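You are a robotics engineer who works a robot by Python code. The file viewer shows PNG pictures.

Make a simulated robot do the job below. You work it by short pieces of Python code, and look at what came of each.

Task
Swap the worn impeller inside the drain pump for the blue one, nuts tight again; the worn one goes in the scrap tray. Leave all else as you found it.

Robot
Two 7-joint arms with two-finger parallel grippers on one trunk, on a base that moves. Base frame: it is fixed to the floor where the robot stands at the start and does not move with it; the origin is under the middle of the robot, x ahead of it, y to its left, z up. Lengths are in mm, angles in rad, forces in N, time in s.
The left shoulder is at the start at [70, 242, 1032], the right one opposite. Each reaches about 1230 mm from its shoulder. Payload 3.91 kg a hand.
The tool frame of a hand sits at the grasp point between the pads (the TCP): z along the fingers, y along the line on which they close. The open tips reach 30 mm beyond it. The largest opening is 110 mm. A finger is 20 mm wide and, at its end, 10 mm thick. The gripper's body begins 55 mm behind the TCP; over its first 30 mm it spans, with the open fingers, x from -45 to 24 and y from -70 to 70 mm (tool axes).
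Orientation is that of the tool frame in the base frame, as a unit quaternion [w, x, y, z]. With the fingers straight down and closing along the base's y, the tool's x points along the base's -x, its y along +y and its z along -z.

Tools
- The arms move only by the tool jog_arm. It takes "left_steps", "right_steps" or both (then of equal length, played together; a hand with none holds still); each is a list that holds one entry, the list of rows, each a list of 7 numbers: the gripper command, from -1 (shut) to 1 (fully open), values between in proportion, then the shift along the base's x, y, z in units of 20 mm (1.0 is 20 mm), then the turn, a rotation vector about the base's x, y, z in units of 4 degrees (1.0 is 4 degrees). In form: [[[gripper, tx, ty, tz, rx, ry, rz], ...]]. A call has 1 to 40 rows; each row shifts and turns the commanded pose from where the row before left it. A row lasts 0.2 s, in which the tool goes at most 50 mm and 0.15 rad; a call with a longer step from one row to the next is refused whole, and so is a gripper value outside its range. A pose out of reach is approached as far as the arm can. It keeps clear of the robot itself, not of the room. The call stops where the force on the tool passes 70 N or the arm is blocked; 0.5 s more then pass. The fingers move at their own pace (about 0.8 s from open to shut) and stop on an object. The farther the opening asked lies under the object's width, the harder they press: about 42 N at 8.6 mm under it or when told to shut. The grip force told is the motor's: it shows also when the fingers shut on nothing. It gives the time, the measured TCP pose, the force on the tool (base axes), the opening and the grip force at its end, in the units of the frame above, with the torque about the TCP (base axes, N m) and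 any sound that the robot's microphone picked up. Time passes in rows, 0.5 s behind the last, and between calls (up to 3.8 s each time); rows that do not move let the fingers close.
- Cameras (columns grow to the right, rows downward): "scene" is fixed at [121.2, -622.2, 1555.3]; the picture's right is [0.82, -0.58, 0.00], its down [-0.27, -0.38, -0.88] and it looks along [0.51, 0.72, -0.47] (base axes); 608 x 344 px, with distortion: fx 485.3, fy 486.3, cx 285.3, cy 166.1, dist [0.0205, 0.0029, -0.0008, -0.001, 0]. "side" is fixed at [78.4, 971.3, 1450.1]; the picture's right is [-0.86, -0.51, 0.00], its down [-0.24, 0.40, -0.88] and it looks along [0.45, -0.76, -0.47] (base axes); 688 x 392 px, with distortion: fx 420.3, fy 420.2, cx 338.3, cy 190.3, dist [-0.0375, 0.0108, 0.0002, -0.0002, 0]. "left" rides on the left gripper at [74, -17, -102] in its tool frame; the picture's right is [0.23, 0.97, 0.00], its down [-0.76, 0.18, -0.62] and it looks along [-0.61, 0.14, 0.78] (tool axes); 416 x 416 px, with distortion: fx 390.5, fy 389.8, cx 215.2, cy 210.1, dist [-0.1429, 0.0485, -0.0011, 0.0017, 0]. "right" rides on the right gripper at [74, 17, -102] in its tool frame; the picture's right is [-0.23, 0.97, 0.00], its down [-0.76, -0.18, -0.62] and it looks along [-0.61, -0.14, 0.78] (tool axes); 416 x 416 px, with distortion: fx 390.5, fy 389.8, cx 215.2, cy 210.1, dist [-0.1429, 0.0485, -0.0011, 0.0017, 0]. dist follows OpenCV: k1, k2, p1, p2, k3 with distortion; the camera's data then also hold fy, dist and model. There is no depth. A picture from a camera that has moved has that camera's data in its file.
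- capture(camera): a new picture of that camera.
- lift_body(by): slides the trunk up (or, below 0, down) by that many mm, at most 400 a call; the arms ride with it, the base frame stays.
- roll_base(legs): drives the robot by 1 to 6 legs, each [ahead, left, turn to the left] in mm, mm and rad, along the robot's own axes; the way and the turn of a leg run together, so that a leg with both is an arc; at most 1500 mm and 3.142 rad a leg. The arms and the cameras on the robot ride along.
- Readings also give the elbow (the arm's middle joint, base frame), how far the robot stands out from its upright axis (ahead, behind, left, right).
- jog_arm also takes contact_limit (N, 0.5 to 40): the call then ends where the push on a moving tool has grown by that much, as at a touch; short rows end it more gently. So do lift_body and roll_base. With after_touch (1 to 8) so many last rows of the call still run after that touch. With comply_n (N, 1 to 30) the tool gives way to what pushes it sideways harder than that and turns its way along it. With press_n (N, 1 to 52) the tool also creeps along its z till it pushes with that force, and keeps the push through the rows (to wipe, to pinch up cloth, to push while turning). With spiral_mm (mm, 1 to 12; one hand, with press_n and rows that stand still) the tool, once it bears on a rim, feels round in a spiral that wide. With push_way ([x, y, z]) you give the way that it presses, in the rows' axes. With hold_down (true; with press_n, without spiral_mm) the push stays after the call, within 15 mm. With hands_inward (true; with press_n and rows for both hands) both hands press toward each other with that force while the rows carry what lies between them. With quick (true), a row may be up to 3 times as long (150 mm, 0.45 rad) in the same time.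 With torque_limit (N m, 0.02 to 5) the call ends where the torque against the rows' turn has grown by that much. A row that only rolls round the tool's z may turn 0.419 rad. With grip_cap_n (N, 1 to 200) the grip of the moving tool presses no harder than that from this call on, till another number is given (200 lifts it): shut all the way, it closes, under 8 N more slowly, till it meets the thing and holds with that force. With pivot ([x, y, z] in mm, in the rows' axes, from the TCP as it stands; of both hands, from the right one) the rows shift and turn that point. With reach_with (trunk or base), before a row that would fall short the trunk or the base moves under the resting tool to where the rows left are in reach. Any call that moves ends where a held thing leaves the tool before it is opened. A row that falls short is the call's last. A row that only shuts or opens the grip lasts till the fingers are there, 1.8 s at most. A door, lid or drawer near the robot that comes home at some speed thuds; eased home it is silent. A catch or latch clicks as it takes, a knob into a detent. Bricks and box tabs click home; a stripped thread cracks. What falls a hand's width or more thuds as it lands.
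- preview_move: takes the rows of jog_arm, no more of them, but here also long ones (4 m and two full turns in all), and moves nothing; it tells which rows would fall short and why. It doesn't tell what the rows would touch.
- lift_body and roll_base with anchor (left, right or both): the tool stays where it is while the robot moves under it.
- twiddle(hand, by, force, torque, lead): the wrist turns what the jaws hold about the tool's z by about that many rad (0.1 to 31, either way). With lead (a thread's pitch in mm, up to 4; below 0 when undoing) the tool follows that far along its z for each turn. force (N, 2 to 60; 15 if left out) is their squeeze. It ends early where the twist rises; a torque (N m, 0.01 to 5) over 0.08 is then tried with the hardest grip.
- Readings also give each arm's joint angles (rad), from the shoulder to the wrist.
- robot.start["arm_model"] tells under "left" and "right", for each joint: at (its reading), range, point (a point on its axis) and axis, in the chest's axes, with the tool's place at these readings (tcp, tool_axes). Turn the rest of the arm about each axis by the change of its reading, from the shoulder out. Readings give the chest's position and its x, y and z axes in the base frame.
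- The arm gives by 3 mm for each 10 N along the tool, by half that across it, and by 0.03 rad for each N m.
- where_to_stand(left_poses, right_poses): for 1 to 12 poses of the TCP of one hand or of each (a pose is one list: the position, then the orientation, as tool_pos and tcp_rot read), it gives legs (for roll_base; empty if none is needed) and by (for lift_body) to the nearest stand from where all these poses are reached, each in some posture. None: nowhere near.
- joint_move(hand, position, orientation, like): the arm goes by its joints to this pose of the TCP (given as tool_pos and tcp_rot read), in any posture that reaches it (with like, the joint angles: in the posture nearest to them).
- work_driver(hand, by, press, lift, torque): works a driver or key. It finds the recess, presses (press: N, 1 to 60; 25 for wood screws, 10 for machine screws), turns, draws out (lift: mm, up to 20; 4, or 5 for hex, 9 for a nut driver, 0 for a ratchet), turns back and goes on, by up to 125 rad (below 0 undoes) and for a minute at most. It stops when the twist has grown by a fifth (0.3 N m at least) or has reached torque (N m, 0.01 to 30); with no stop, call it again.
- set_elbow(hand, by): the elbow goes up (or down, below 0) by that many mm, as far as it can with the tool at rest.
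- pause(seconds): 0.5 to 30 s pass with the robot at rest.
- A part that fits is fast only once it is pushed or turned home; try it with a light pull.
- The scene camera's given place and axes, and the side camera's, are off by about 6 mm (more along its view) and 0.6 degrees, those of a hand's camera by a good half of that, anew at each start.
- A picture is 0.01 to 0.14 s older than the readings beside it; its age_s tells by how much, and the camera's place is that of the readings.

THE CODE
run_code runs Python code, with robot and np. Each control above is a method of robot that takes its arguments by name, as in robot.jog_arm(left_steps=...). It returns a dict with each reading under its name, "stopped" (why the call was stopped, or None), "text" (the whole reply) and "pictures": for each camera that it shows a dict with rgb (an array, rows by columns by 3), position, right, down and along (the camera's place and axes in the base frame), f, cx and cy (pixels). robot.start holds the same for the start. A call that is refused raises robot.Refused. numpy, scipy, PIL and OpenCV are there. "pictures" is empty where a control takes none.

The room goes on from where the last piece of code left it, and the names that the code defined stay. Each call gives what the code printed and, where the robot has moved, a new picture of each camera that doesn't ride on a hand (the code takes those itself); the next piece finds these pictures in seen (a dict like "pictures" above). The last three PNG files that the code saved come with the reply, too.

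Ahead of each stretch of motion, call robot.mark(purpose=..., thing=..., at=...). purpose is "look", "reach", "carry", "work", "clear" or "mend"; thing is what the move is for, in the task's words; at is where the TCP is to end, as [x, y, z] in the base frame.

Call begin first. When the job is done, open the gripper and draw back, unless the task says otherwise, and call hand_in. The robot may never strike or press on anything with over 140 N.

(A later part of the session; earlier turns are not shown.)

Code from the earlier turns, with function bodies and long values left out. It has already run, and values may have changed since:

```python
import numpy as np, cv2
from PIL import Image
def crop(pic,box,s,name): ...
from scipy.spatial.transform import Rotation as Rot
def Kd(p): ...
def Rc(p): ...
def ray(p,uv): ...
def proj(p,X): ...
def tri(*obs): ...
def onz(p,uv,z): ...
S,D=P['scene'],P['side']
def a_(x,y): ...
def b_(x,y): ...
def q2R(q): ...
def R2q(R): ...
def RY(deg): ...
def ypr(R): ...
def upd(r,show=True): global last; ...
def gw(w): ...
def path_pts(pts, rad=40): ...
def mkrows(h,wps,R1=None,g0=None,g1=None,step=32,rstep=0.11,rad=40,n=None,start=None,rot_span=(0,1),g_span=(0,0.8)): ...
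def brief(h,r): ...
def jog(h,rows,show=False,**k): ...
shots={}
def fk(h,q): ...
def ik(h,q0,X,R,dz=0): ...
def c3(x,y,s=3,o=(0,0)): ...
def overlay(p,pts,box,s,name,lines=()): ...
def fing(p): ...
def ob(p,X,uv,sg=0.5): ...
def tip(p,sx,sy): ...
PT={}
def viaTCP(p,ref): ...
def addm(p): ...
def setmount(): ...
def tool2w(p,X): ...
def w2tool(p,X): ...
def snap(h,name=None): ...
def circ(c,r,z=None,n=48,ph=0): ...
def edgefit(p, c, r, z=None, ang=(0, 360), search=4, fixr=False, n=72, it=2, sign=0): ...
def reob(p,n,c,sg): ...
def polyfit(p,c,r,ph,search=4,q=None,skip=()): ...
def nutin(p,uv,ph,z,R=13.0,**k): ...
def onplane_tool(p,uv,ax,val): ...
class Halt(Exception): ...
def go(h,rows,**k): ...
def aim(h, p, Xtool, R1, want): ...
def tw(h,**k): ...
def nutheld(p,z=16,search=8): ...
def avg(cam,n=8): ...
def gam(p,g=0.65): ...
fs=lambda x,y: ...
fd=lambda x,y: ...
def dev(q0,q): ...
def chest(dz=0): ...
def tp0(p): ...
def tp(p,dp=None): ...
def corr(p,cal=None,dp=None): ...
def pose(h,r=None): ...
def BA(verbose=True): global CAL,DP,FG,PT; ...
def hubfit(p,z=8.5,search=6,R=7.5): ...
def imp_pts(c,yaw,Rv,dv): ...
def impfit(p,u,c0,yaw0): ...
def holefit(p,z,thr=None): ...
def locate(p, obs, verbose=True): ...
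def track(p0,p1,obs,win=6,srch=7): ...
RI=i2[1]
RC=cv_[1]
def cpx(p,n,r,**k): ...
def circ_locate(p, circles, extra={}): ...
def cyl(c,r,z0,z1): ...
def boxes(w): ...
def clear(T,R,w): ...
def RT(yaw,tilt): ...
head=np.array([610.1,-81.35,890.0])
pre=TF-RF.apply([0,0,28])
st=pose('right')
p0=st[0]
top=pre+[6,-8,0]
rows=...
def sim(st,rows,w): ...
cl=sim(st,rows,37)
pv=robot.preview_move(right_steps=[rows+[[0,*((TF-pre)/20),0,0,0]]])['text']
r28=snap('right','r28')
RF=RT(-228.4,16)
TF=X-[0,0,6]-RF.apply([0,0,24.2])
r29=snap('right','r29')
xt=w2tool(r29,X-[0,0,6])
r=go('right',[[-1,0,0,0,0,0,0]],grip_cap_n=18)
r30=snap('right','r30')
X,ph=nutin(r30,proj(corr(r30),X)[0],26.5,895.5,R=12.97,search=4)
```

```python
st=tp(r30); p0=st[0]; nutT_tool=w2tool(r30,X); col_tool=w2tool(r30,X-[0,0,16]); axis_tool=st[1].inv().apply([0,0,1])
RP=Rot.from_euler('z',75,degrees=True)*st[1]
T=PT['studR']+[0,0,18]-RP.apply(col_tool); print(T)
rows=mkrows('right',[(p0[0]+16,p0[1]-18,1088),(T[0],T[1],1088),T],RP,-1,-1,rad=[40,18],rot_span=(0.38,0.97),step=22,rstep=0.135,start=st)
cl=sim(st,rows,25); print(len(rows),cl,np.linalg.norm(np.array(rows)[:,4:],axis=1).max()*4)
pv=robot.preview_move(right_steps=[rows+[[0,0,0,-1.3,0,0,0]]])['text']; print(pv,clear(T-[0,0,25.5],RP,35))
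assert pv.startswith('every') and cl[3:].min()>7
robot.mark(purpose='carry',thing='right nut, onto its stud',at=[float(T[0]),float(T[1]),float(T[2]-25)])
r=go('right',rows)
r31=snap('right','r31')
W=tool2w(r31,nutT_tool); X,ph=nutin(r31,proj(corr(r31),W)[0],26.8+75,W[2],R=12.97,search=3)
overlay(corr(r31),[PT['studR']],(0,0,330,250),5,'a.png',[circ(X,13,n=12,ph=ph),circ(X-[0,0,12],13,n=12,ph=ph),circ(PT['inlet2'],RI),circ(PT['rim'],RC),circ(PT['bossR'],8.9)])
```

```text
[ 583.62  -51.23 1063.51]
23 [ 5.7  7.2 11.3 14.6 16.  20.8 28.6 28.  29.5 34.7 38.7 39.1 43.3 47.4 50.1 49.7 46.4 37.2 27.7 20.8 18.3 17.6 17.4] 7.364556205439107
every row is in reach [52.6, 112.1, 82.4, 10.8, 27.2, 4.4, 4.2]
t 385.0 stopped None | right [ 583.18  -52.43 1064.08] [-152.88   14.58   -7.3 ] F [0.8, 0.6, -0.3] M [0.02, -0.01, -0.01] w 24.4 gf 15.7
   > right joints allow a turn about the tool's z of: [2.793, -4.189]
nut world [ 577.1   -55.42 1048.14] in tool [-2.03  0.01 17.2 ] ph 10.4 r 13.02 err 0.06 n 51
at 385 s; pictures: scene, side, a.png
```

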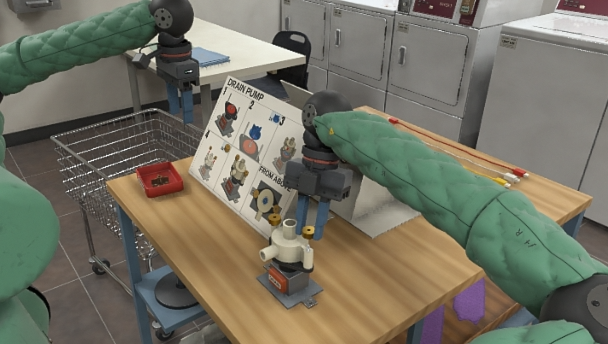

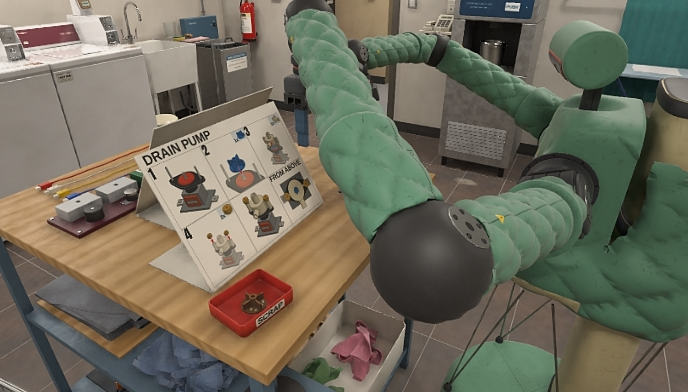

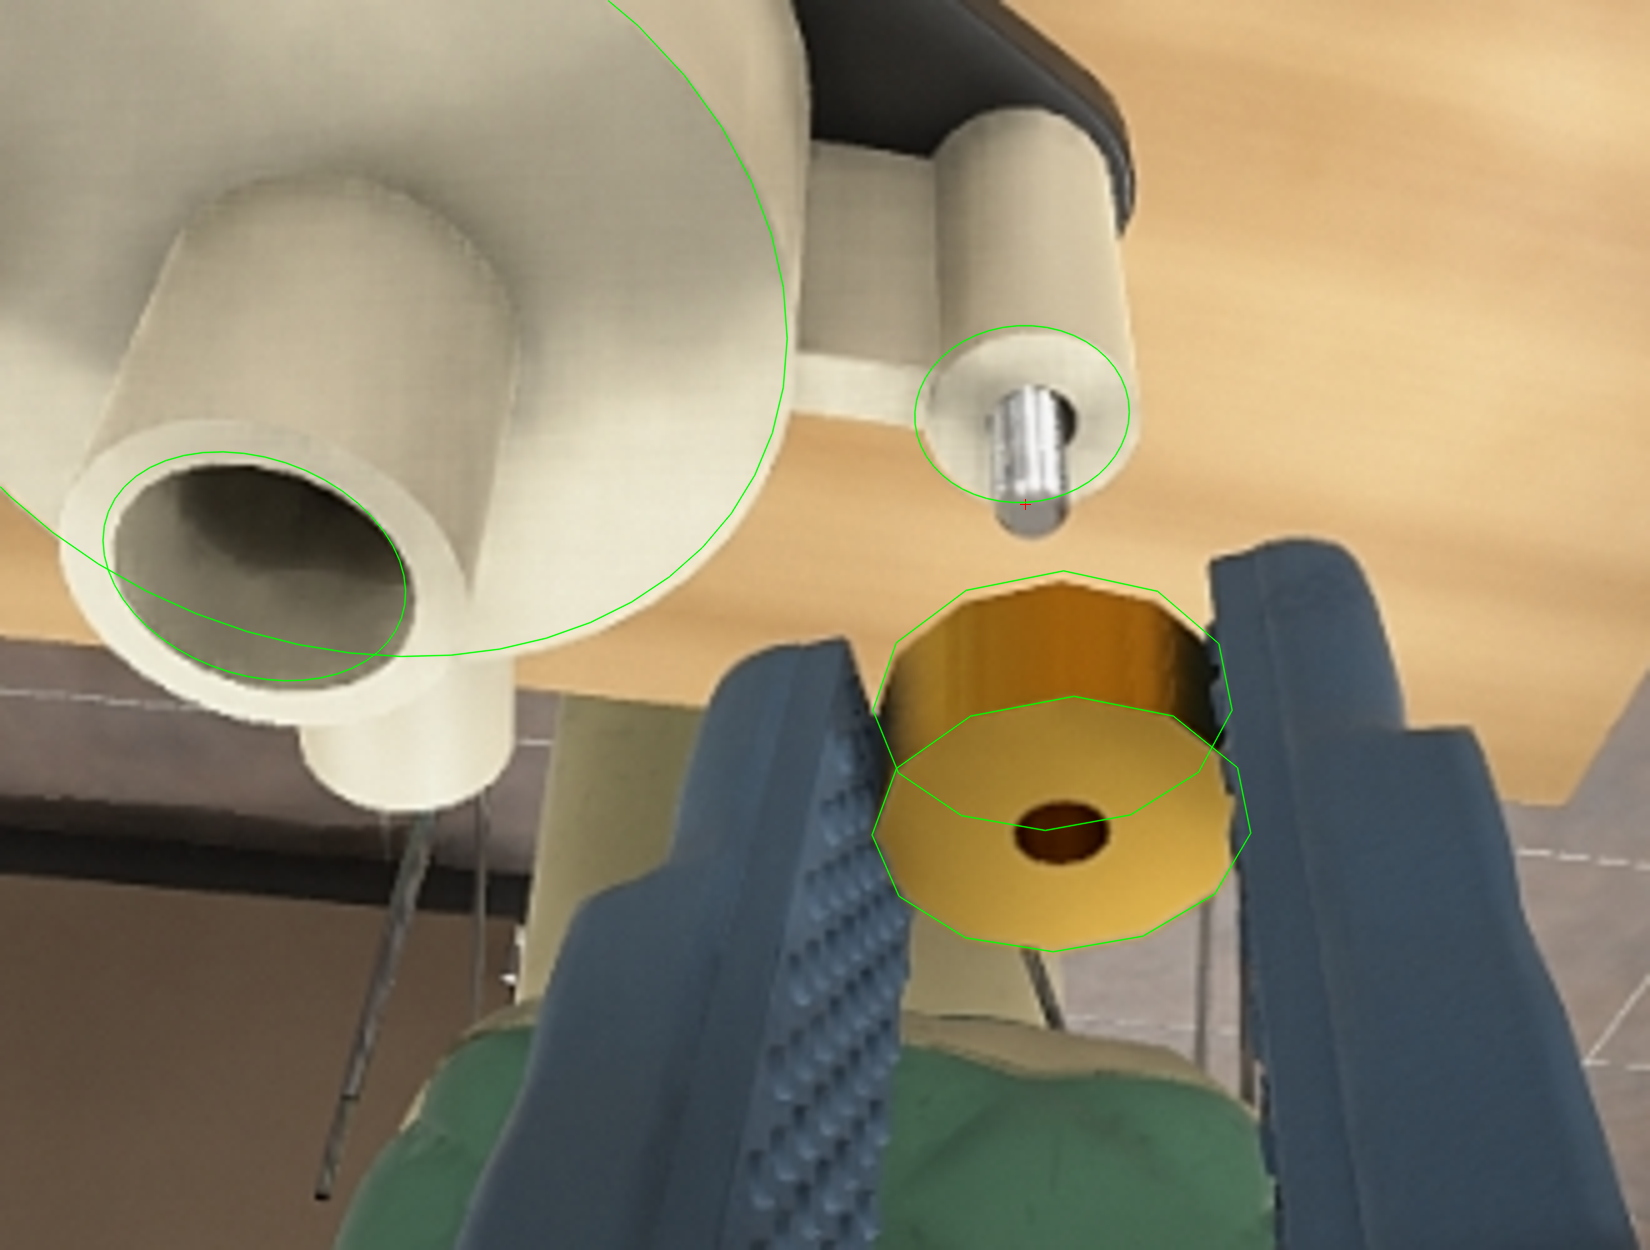

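```python
CR=[('inlet2',RI,(0,351),1),('rim',RC,(205,260),0),('bossR',8.9,(110,175),0),('bossR',8.9,(220,290),0)]
L=circ_locate(r31,CR,{'studR':np.array(c3(1032,517,5))})
colt=col_tool+[0.13,0.05,-0.2]
st=tp(r31); ax=st[1].apply(axis_tool); cb=tool2w(r31,colt); print('axis',ax.round(4)*57.3,'collar',cb,'stud seen',onz(corr(r31),c3(1032,517,5),1013.2))
dR=Rot.from_rotvec(np.cross(ax,[0,0,1])); R1=dR*st[1]
T=PT['studR']+[0,0,4]-R1.apply(colt); d=T-st[0]; print(d)
rv=np.degrees(dR.as_rotvec())/4
rows=[[-1,d[0]/20,d[1]/20,d[2]/4/20,*rv]]+[[-1,0,0,d[2]/4/20,0,0,0]]*3+[[-1,0,0,-1.5/20,0,0,0]]*10
r=go('right',rows,contact_limit=4)
r32=snap('right','r32'); L=circ_locate(r32,CR[:2])
W=tool2w(r32,nutT_tool); X,ph=nutin(r32,proj(corr(r32),W)[0],26.8+75,W[2],R=12.97,search=3)
overlay(corr(r32),[PT['studR']],(0,0,330,250),5,'a.png',[circ(X,13,n=12,ph=ph),circ(X-[0,0,12],13,n=12,ph=ph)]+L)
```

```text
located [ 583.21  -51.58 1063.2 ] [-153.03   14.73   -7.29] corr [ 0.03  0.85 -0.88] n 159 med px 0.10773792759049247
axis [ 0.14 -0.08 57.3 ] collar [ 576.85  -54.58 1031.08] stud seen [ 576.53  -54.12 1013.2 ]
[  0.24   0.29 -13.84]
t 388.3 stopped stopped in row 14 (right hand): the force on the tool changed by as much as was asked; the commanded pose now lies on the row's line, as far along as the tool got | right [ 583.32  -51.28 1038.27] [-152.85   14.58   -7.3 ] F [-0.8, -1.9, 1.1] M [-0.02, -0.05, 0.0] w 24.4 gf 15.9
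   > right joints allow a turn about the tool's z of: [2.793, -4.189]
   > stopped in row 14 (right hand): the force on the tool changed by as much as was asked; the commanded pose now lies on the row's line, as far along as the tool got
located [ 583.24  -51.23 1038.12] [-152.85   14.58   -7.28] corr [-0.09  0.05 -0.15] n 65 med px 0.13259873328157615
nut world [ 577.15  -54.22 1021.82] in tool [-1.94  0.01 17.55] ph 12.0 r 12.97 err 0.05 n 53
at 388 s; pictures: scene, side, a.png
```

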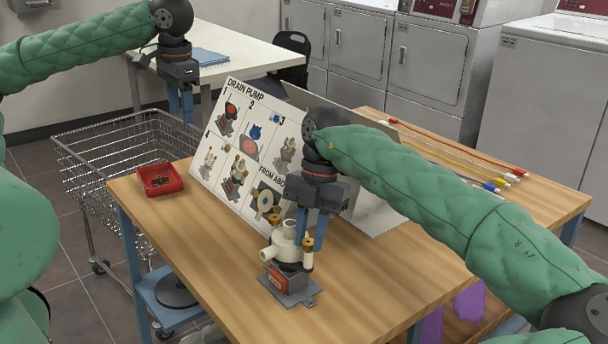

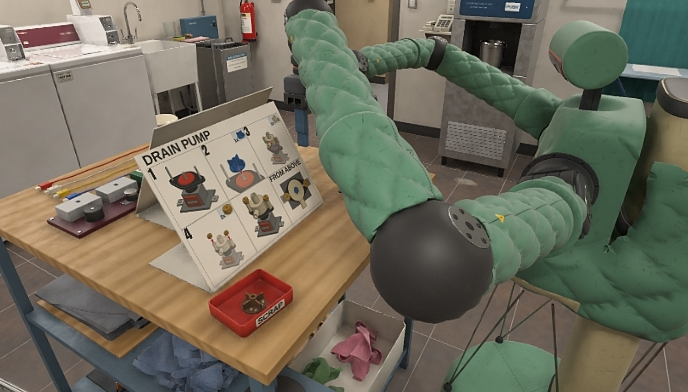

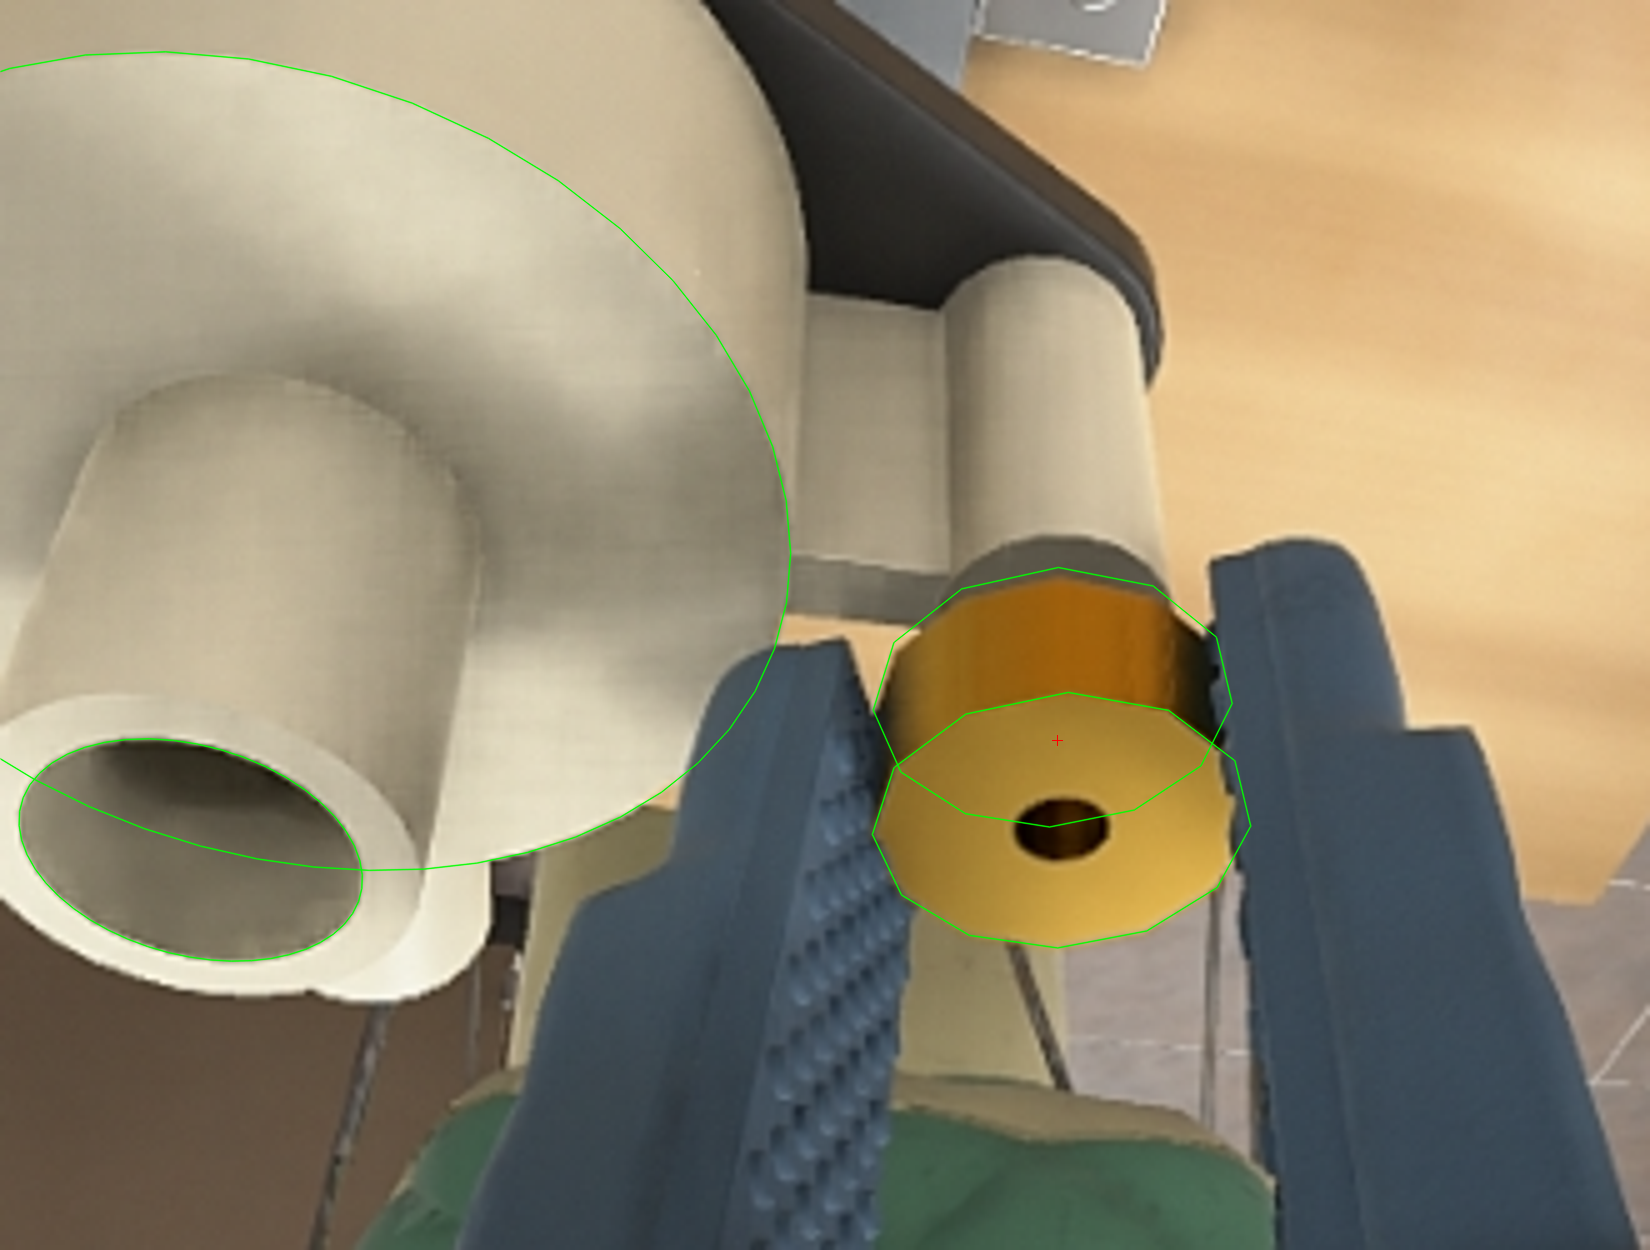

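```python
robot.mark(purpose='reach',thing='right nut, upright for turning',at=[577.15,-54.3,1038.5])
st=tp(r32); hc=np.array([577.15,-54.3,1015.8]); h0=w2tool(r32,hc); h1=np.array([0,0,22.7]); R1=RY(-123)
rv=(R1*st[1].inv()).as_rotvec(); us=[0,.1,.3,.5,.7,.9,1]
Ps=[hc-(Rot.from_rotvec(rv*u)*st[1]).apply(h0+(h1-h0)*u) for u in us]
rows=[[gw(35),0,0,0,0,0,0]]+[[gw(35),*((Ps[i+1]-Ps[i])/20),*(np.degrees(rv*(us[i+1]-us[i]))/4)] for i in range(6)]
r=go('right',rows)
r33=snap('right','r33'); X,ph=nutheld(r33,16.7)
```

```text
t 390.3 stopped None | right [ 576.7   -55.92 1038.15] [-122.99   -0.46    0.02] F [-0.2, -0.3, 0.2] M [0.01, 0.0, -0.01] w 34.6 gf 0.1
   > right joints allow a turn about the tool's z of: [3.316, -3.665]
nut world [ 576.52  -55.09 1021.54] in tool [ 0.52 -0.7  16.6 ] ph 11.5 err 0.04 n 60
at 390 s; pictures: scene, side, a.png
```

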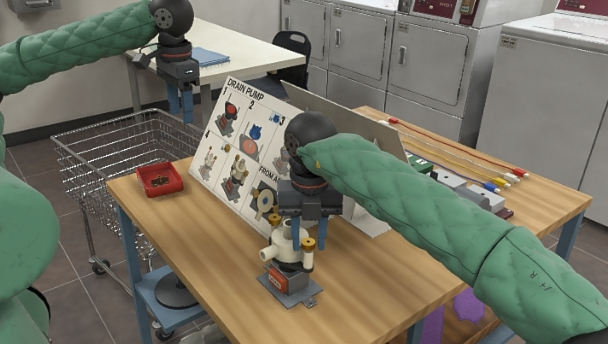

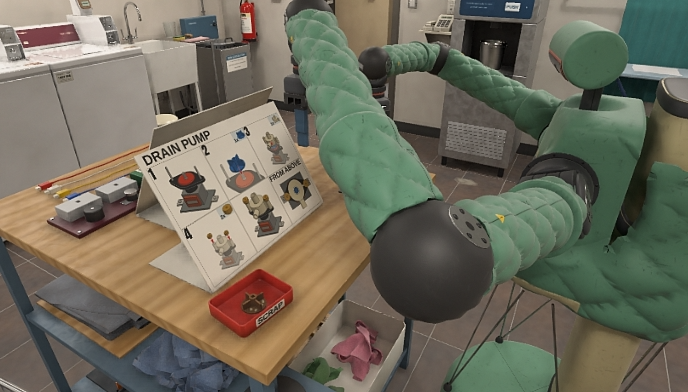

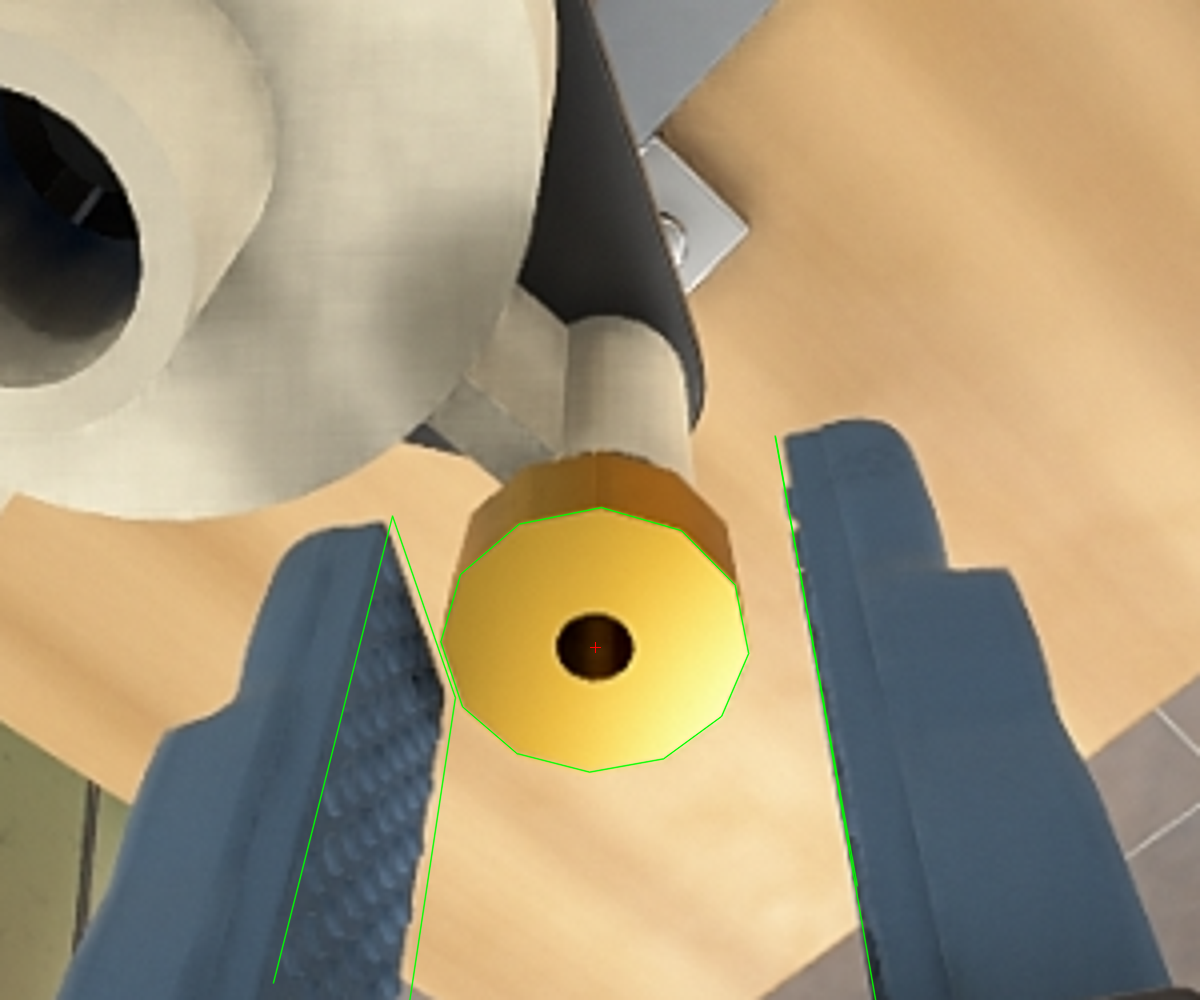

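```python
robot.mark(purpose='work',thing='tighten the right nut',at=[577.1,-54.3,1035])
r=tw('right',by=31,force=15,torque=0.6,lead=0.6)
r34=snap('right','r34'); X,ph=nutheld(r34,17)
```

```text
t 448.9 stopped None | right [ 576.05  -52.78 1032.6 ] [66.75  0.27  0.48] F [-0.4, 0.3, 0.4] M [0.01, -0.03, -0.02] w 38.7 gf 0.1
   > fingers rolled: 21.817
   > strokes: 8
   elbow [344.1, -413.4, 1500.8] [2.663, 0.157, -2.358, 2.033, -0.548, 0.92, 3.016]
nut world [ 576.48  -54.21 1017.73] in tool [ 1.23 -1.07 14.86] ph 21.9 err 0.04 n 59
at 449 s; pictures: scene, side, a.png
```

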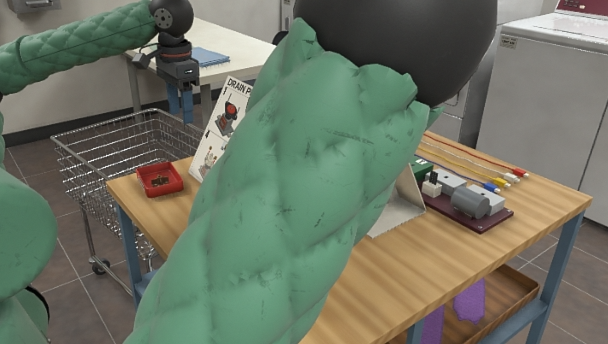

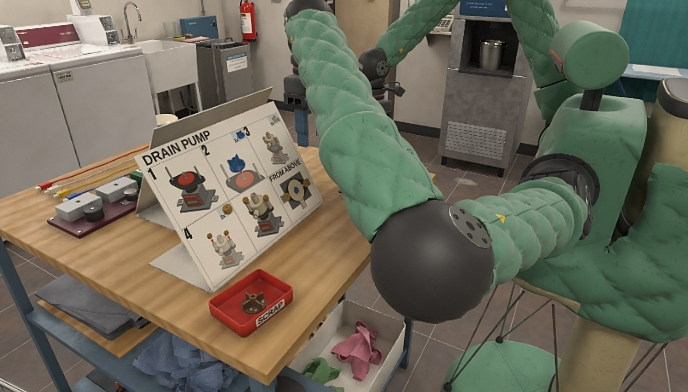

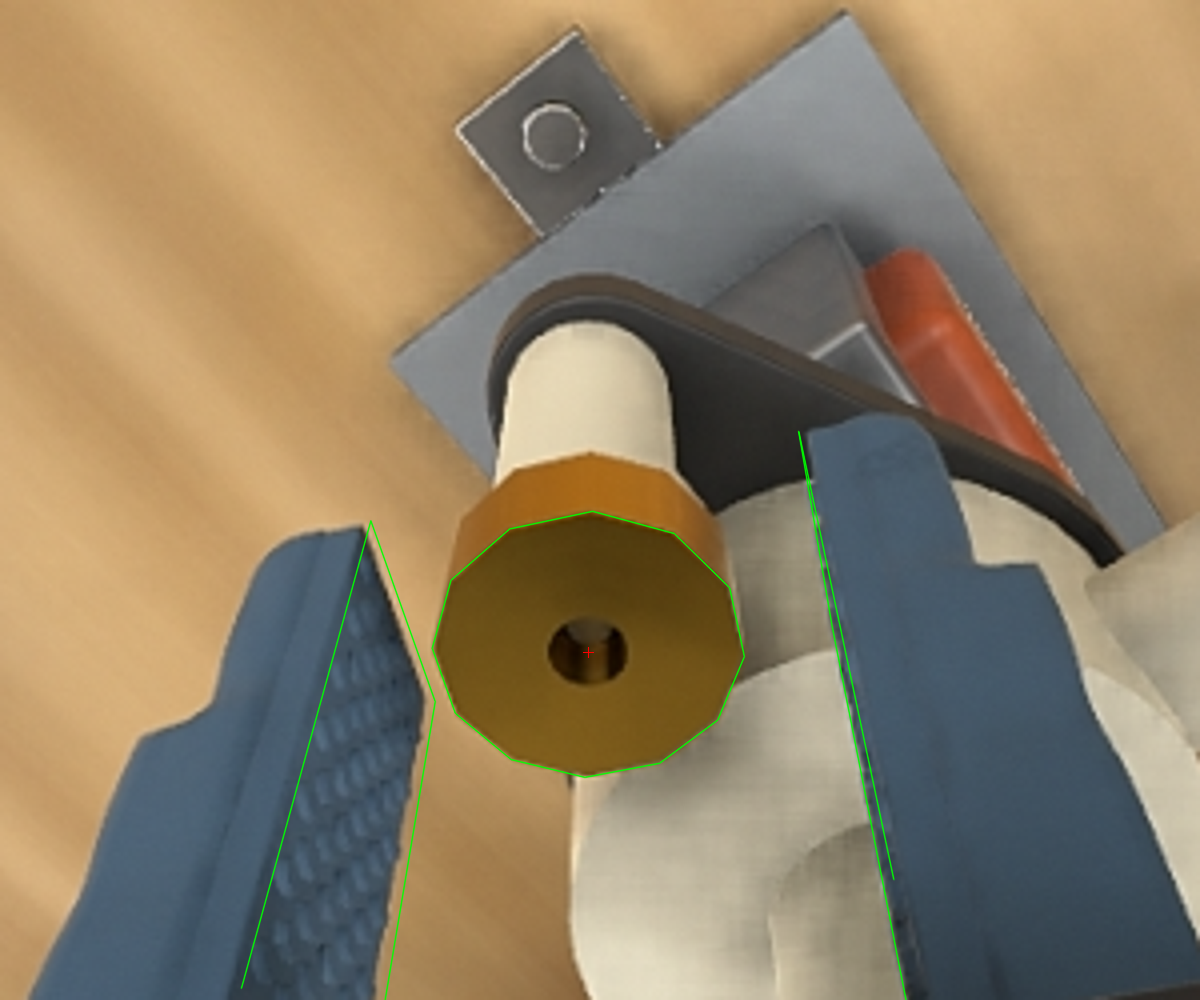

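```python
st=tp(r34); zax=st[1].apply([0,0,-1]); fixr=np.degrees(np.cross(zax,[0,0,1]))/4; d=X+[0,0,18]-st[0]; print(d,fixr*4)
g=gw(38.7)
rows=[[g,*(d/20),fixr[0],fixr[1],1.5]]+[[g,0,0,0,0,0,4.75]]*12+[[g,0,0,0,0,0,1.5]]
try: r=go('right',rows)
except robot.Refused as ex:
    print(ex); rows=rows[:1]+[[g,0,0,0,0,0,57/28]]*28+rows[-1:]; r=go('right',rows)
r35=snap('right','r35'); X,ph=nutheld(r35,18); xt=w2tool(r35,X)
assert np.hypot(*xt[:2])<2.3
r=tw('right',by=12,force=15,torque=0.6,lead=0.6)
r36=snap('right','r36'); X,ph=nutheld(r36,17)
```

```text
[ 0.43 -1.43  3.12] [-0.48 -0.27  0.  ]
t 452.0 stopped None | right [ 577.23  -56.06 1035.75] [-52.73  -0.11  -0.19] F [0.0, -0.8, 0.3] M [0.01, -0.04, 0.0] w 38.7 gf 0.1
   > right joints allow a turn about the tool's z of: [4.538, -2.443]
nut world [ 576.85  -54.66 1018.54] in tool [ 1.42  0.55 17.21] ph 21.5 err 0.04 n 60
t 478.7 stopped it turns too hard, or the strokes slip, at about 0.44 N m | right [ 576.14  -55.1  1035.97] [-158.76    0.69   -0.33] F [0.2, 0.1, -0.4] M [-0.04, 0.0, -0.01] w 39.6 gf 0.1
   > fingers rolled: 4.416
   > strokes: 5
   > stopped: it turns too hard, or the strokes slip, at about 0.44 N m
   elbow [499.7, -547.6, 1299.5] [2.142, 0.433, -1.78, 2.028, -1.08, 1.398, 1.122]
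nut world [ 577.21  -55.05 1017.74] in tool [ 1.26  0.33 18.22] ph 9.9 err 0.04 n 60
at 479 s; pictures: scene, side, a.png
```

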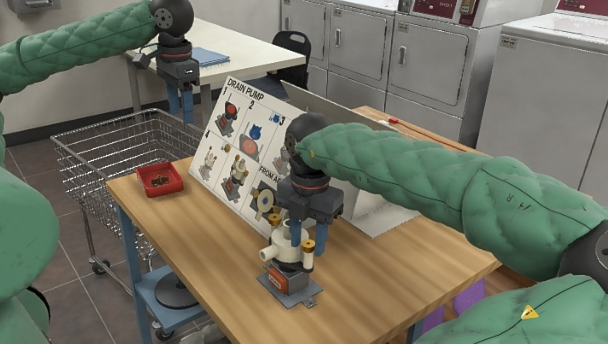

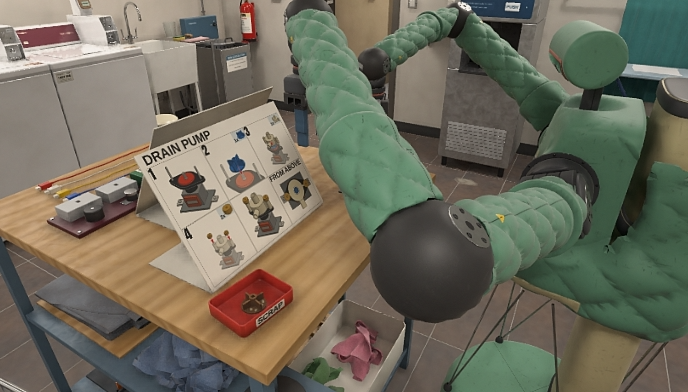

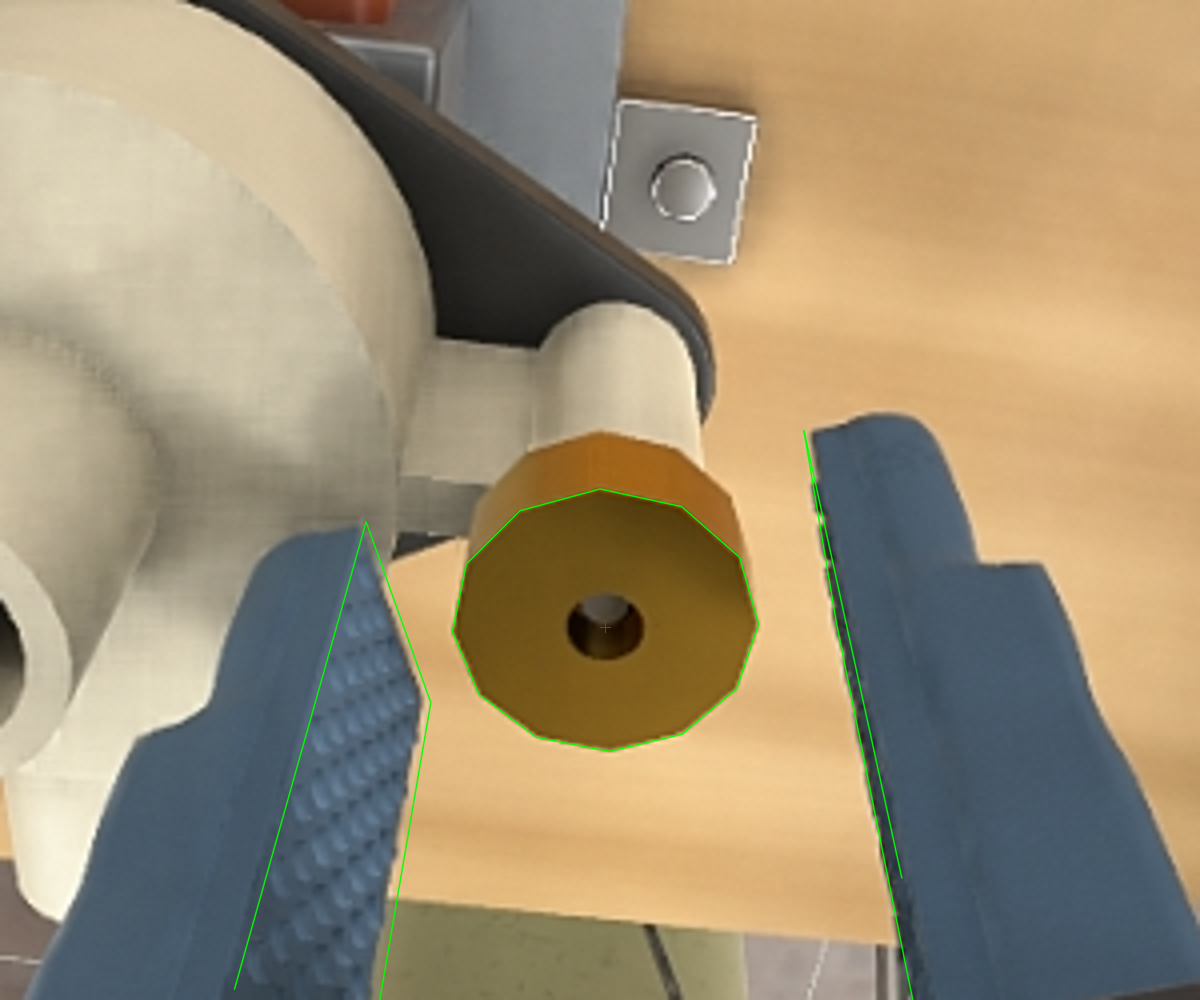

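```python
tiles=[]
for n,z in (('r3',19.5),('r36',18),('r9',17),('r27',15.4),('r35',17)):
    p=shots[n]; X,ph=nutheld(p,z); q=corr(p); u=proj(q,X)[0].round().astype(int)
    tiles.append(overlay(corr(gam(p,.6)),[],(u[0]-13,u[1]-13,u[0]+13,u[1]+13),13,None,[circ(X-[0,0,4.7],2.15),circ(X,3.25)]))
Image.fromarray(np.hstack(tiles)).save('a.png')
```

```text
nut world [ 577.21  -54.13 1018.43] in tool [-0.83  0.06 20.01] ph 0.9 err 0.04 n 60
nut world [ 577.21  -55.05 1017.74] in tool [ 1.26  0.33 18.22] ph 9.9 err 0.04 n 60
nut world [ 575.31   51.44 1018.39] in tool [ 0.17  1.06 17.45] ph 0.7 err 0.04 n 52
nut world [ 575.88   51.38 1017.8 ] in tool [ 0.73  0.   15.4 ] ph 29.6 err 0.04 n 60
nut world [ 576.86  -54.67 1018.5 ] in tool [ 1.4   0.55 17.25] ph 21.3 err 0.04 n 60
at 479 s; pictures: a.png
```

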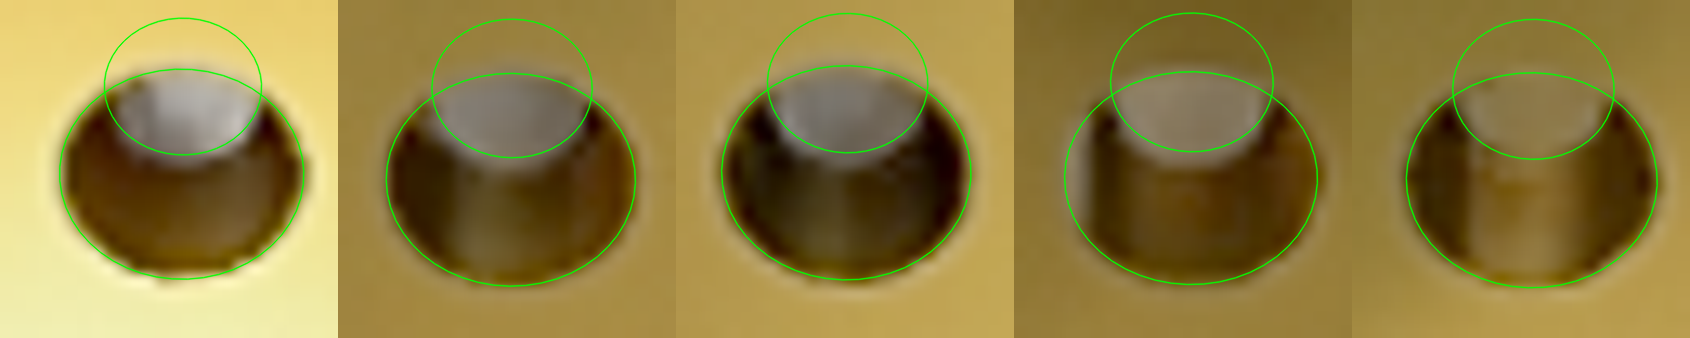

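```python
robot.mark(purpose='clear',thing='drain pump',at=[690,-240,1200])
st=pose('right'); p0=st[0]
rows=mkrows('right',[(p0[0],p0[1],1150),(690,-240,1200)],st[1],gw(39.6),1,rad=65,step=32,start=st,g_span=(0.35,0.9))
pv=robot.preview_move(right_steps=[rows])['text']; assert pv.startswith('every'),pv
r=go('right',rows)
sE=avg('scene',4); dE=avg('side',4)
A=overlay(corr(S),[],(245,205,335,320),8,None); B=overlay(corr(sE),[],(245,205,335,320),8,None)
Image.fromarray(np.hstack([A,B])).save('a.png')
Image.fromarray(np.vstack([S['rgb'][60:330,90:570],sE['rgb'][60:330,90:570]])).resize((1200,1350),Image.BICUBIC).save('b.png')
crop(dE,(195,255,310,345),8,'c.png')
```

```text
t 481.8 stopped None | right [ 691.22 -241.   1202.23] [-158.45    0.7    -0.21] F [0.0, 0.2, -0.7] M [0.0, 0.03, 0.02] w 110.2 gf 0.0
   > right joints allow a turn about the tool's z of: [2.618, -3.84]
at 482 s; pictures: scene, side, a.png, b.png, c.png
```

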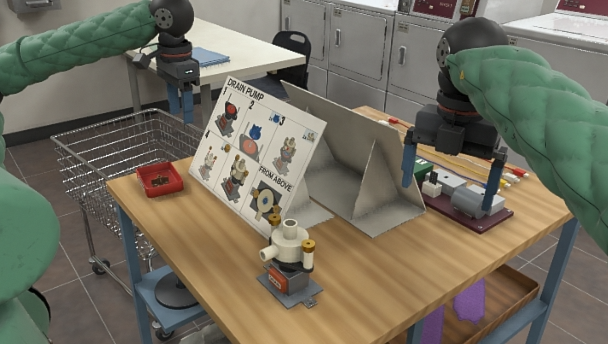

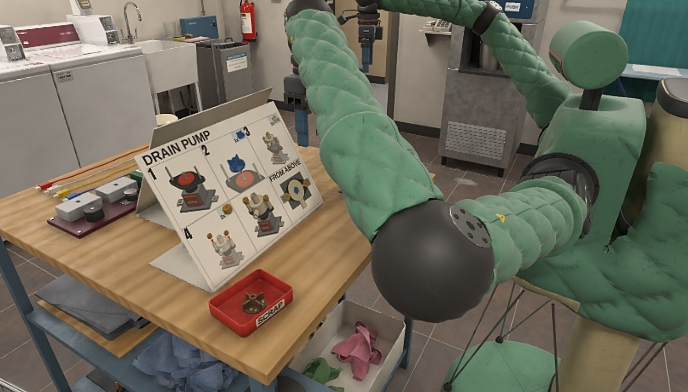

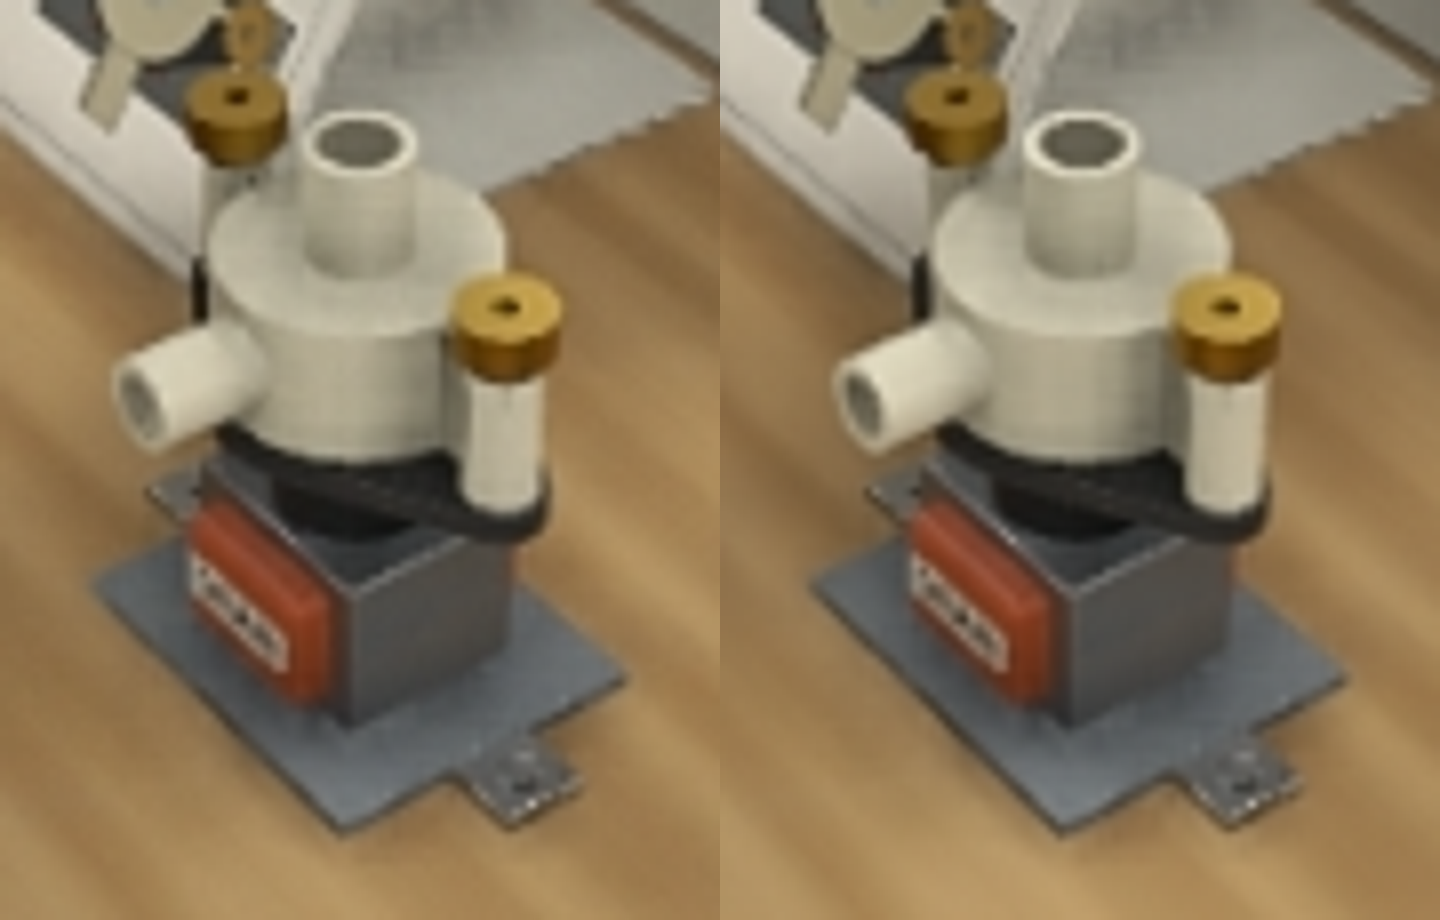

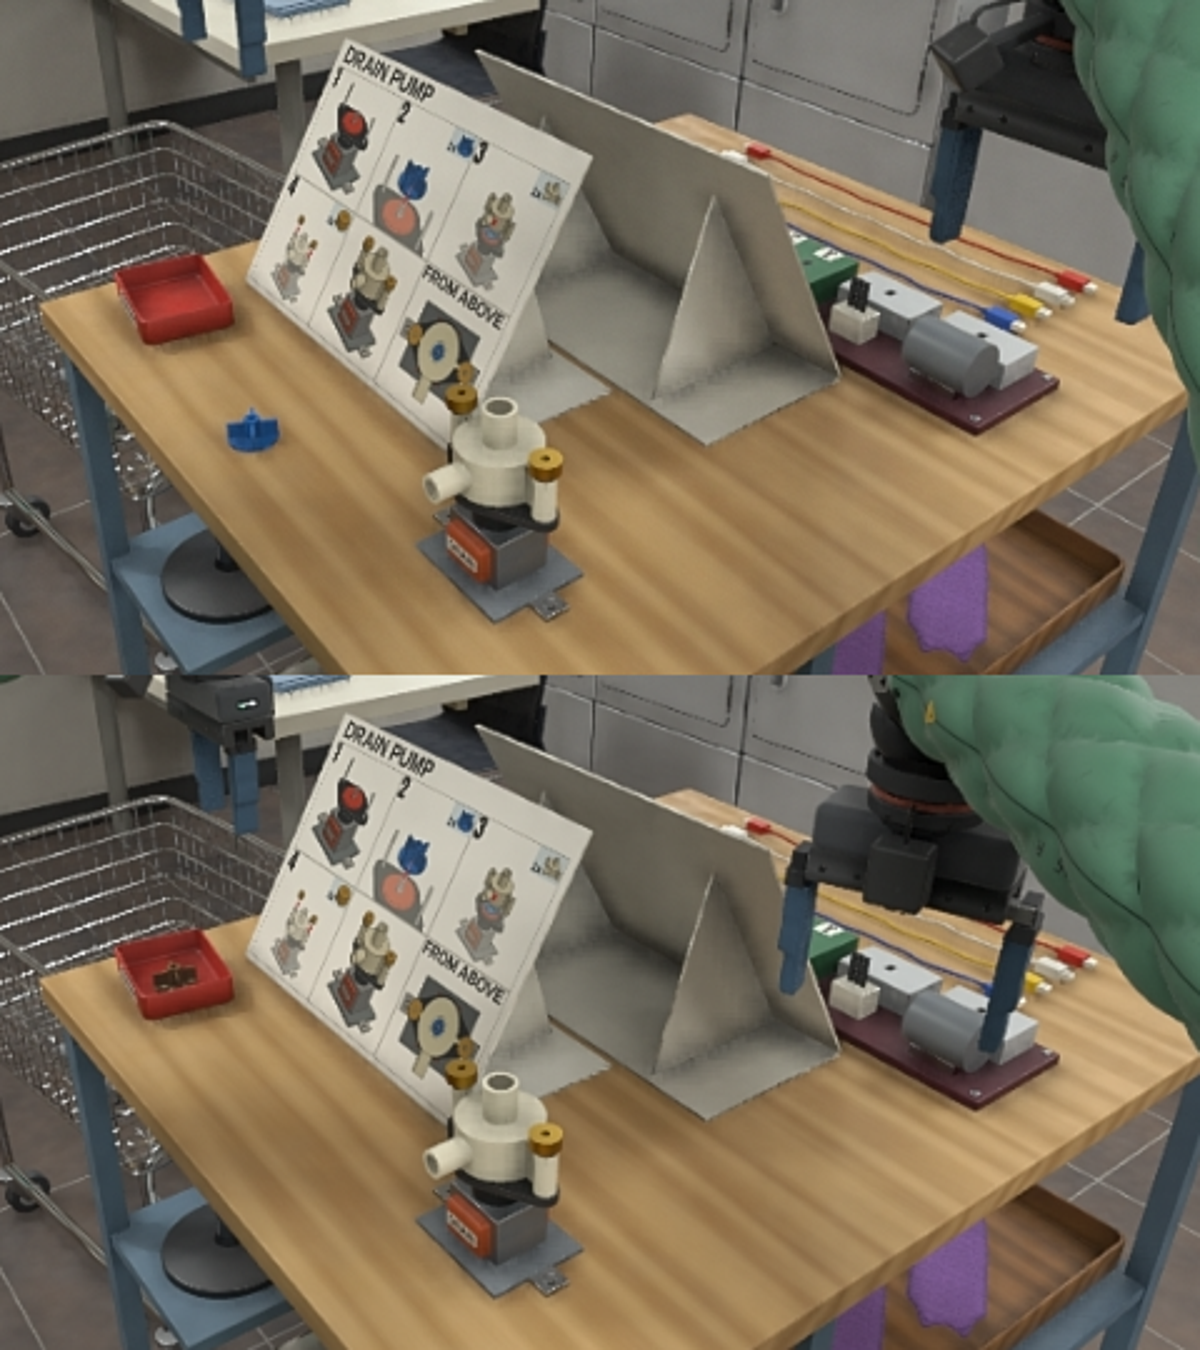

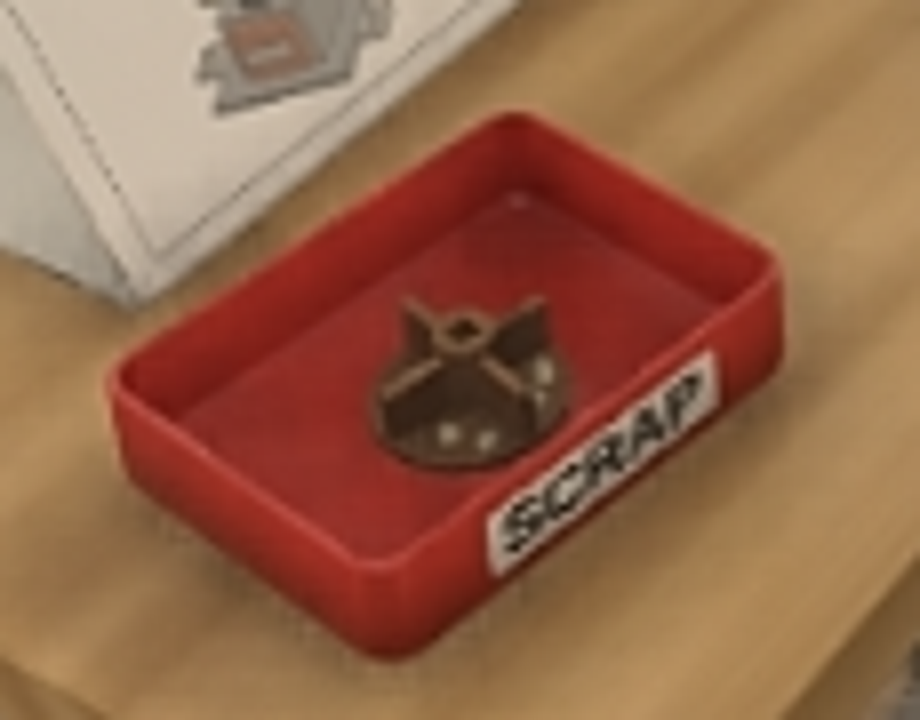

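Request:
hand_in()

```text
Handed in.
```

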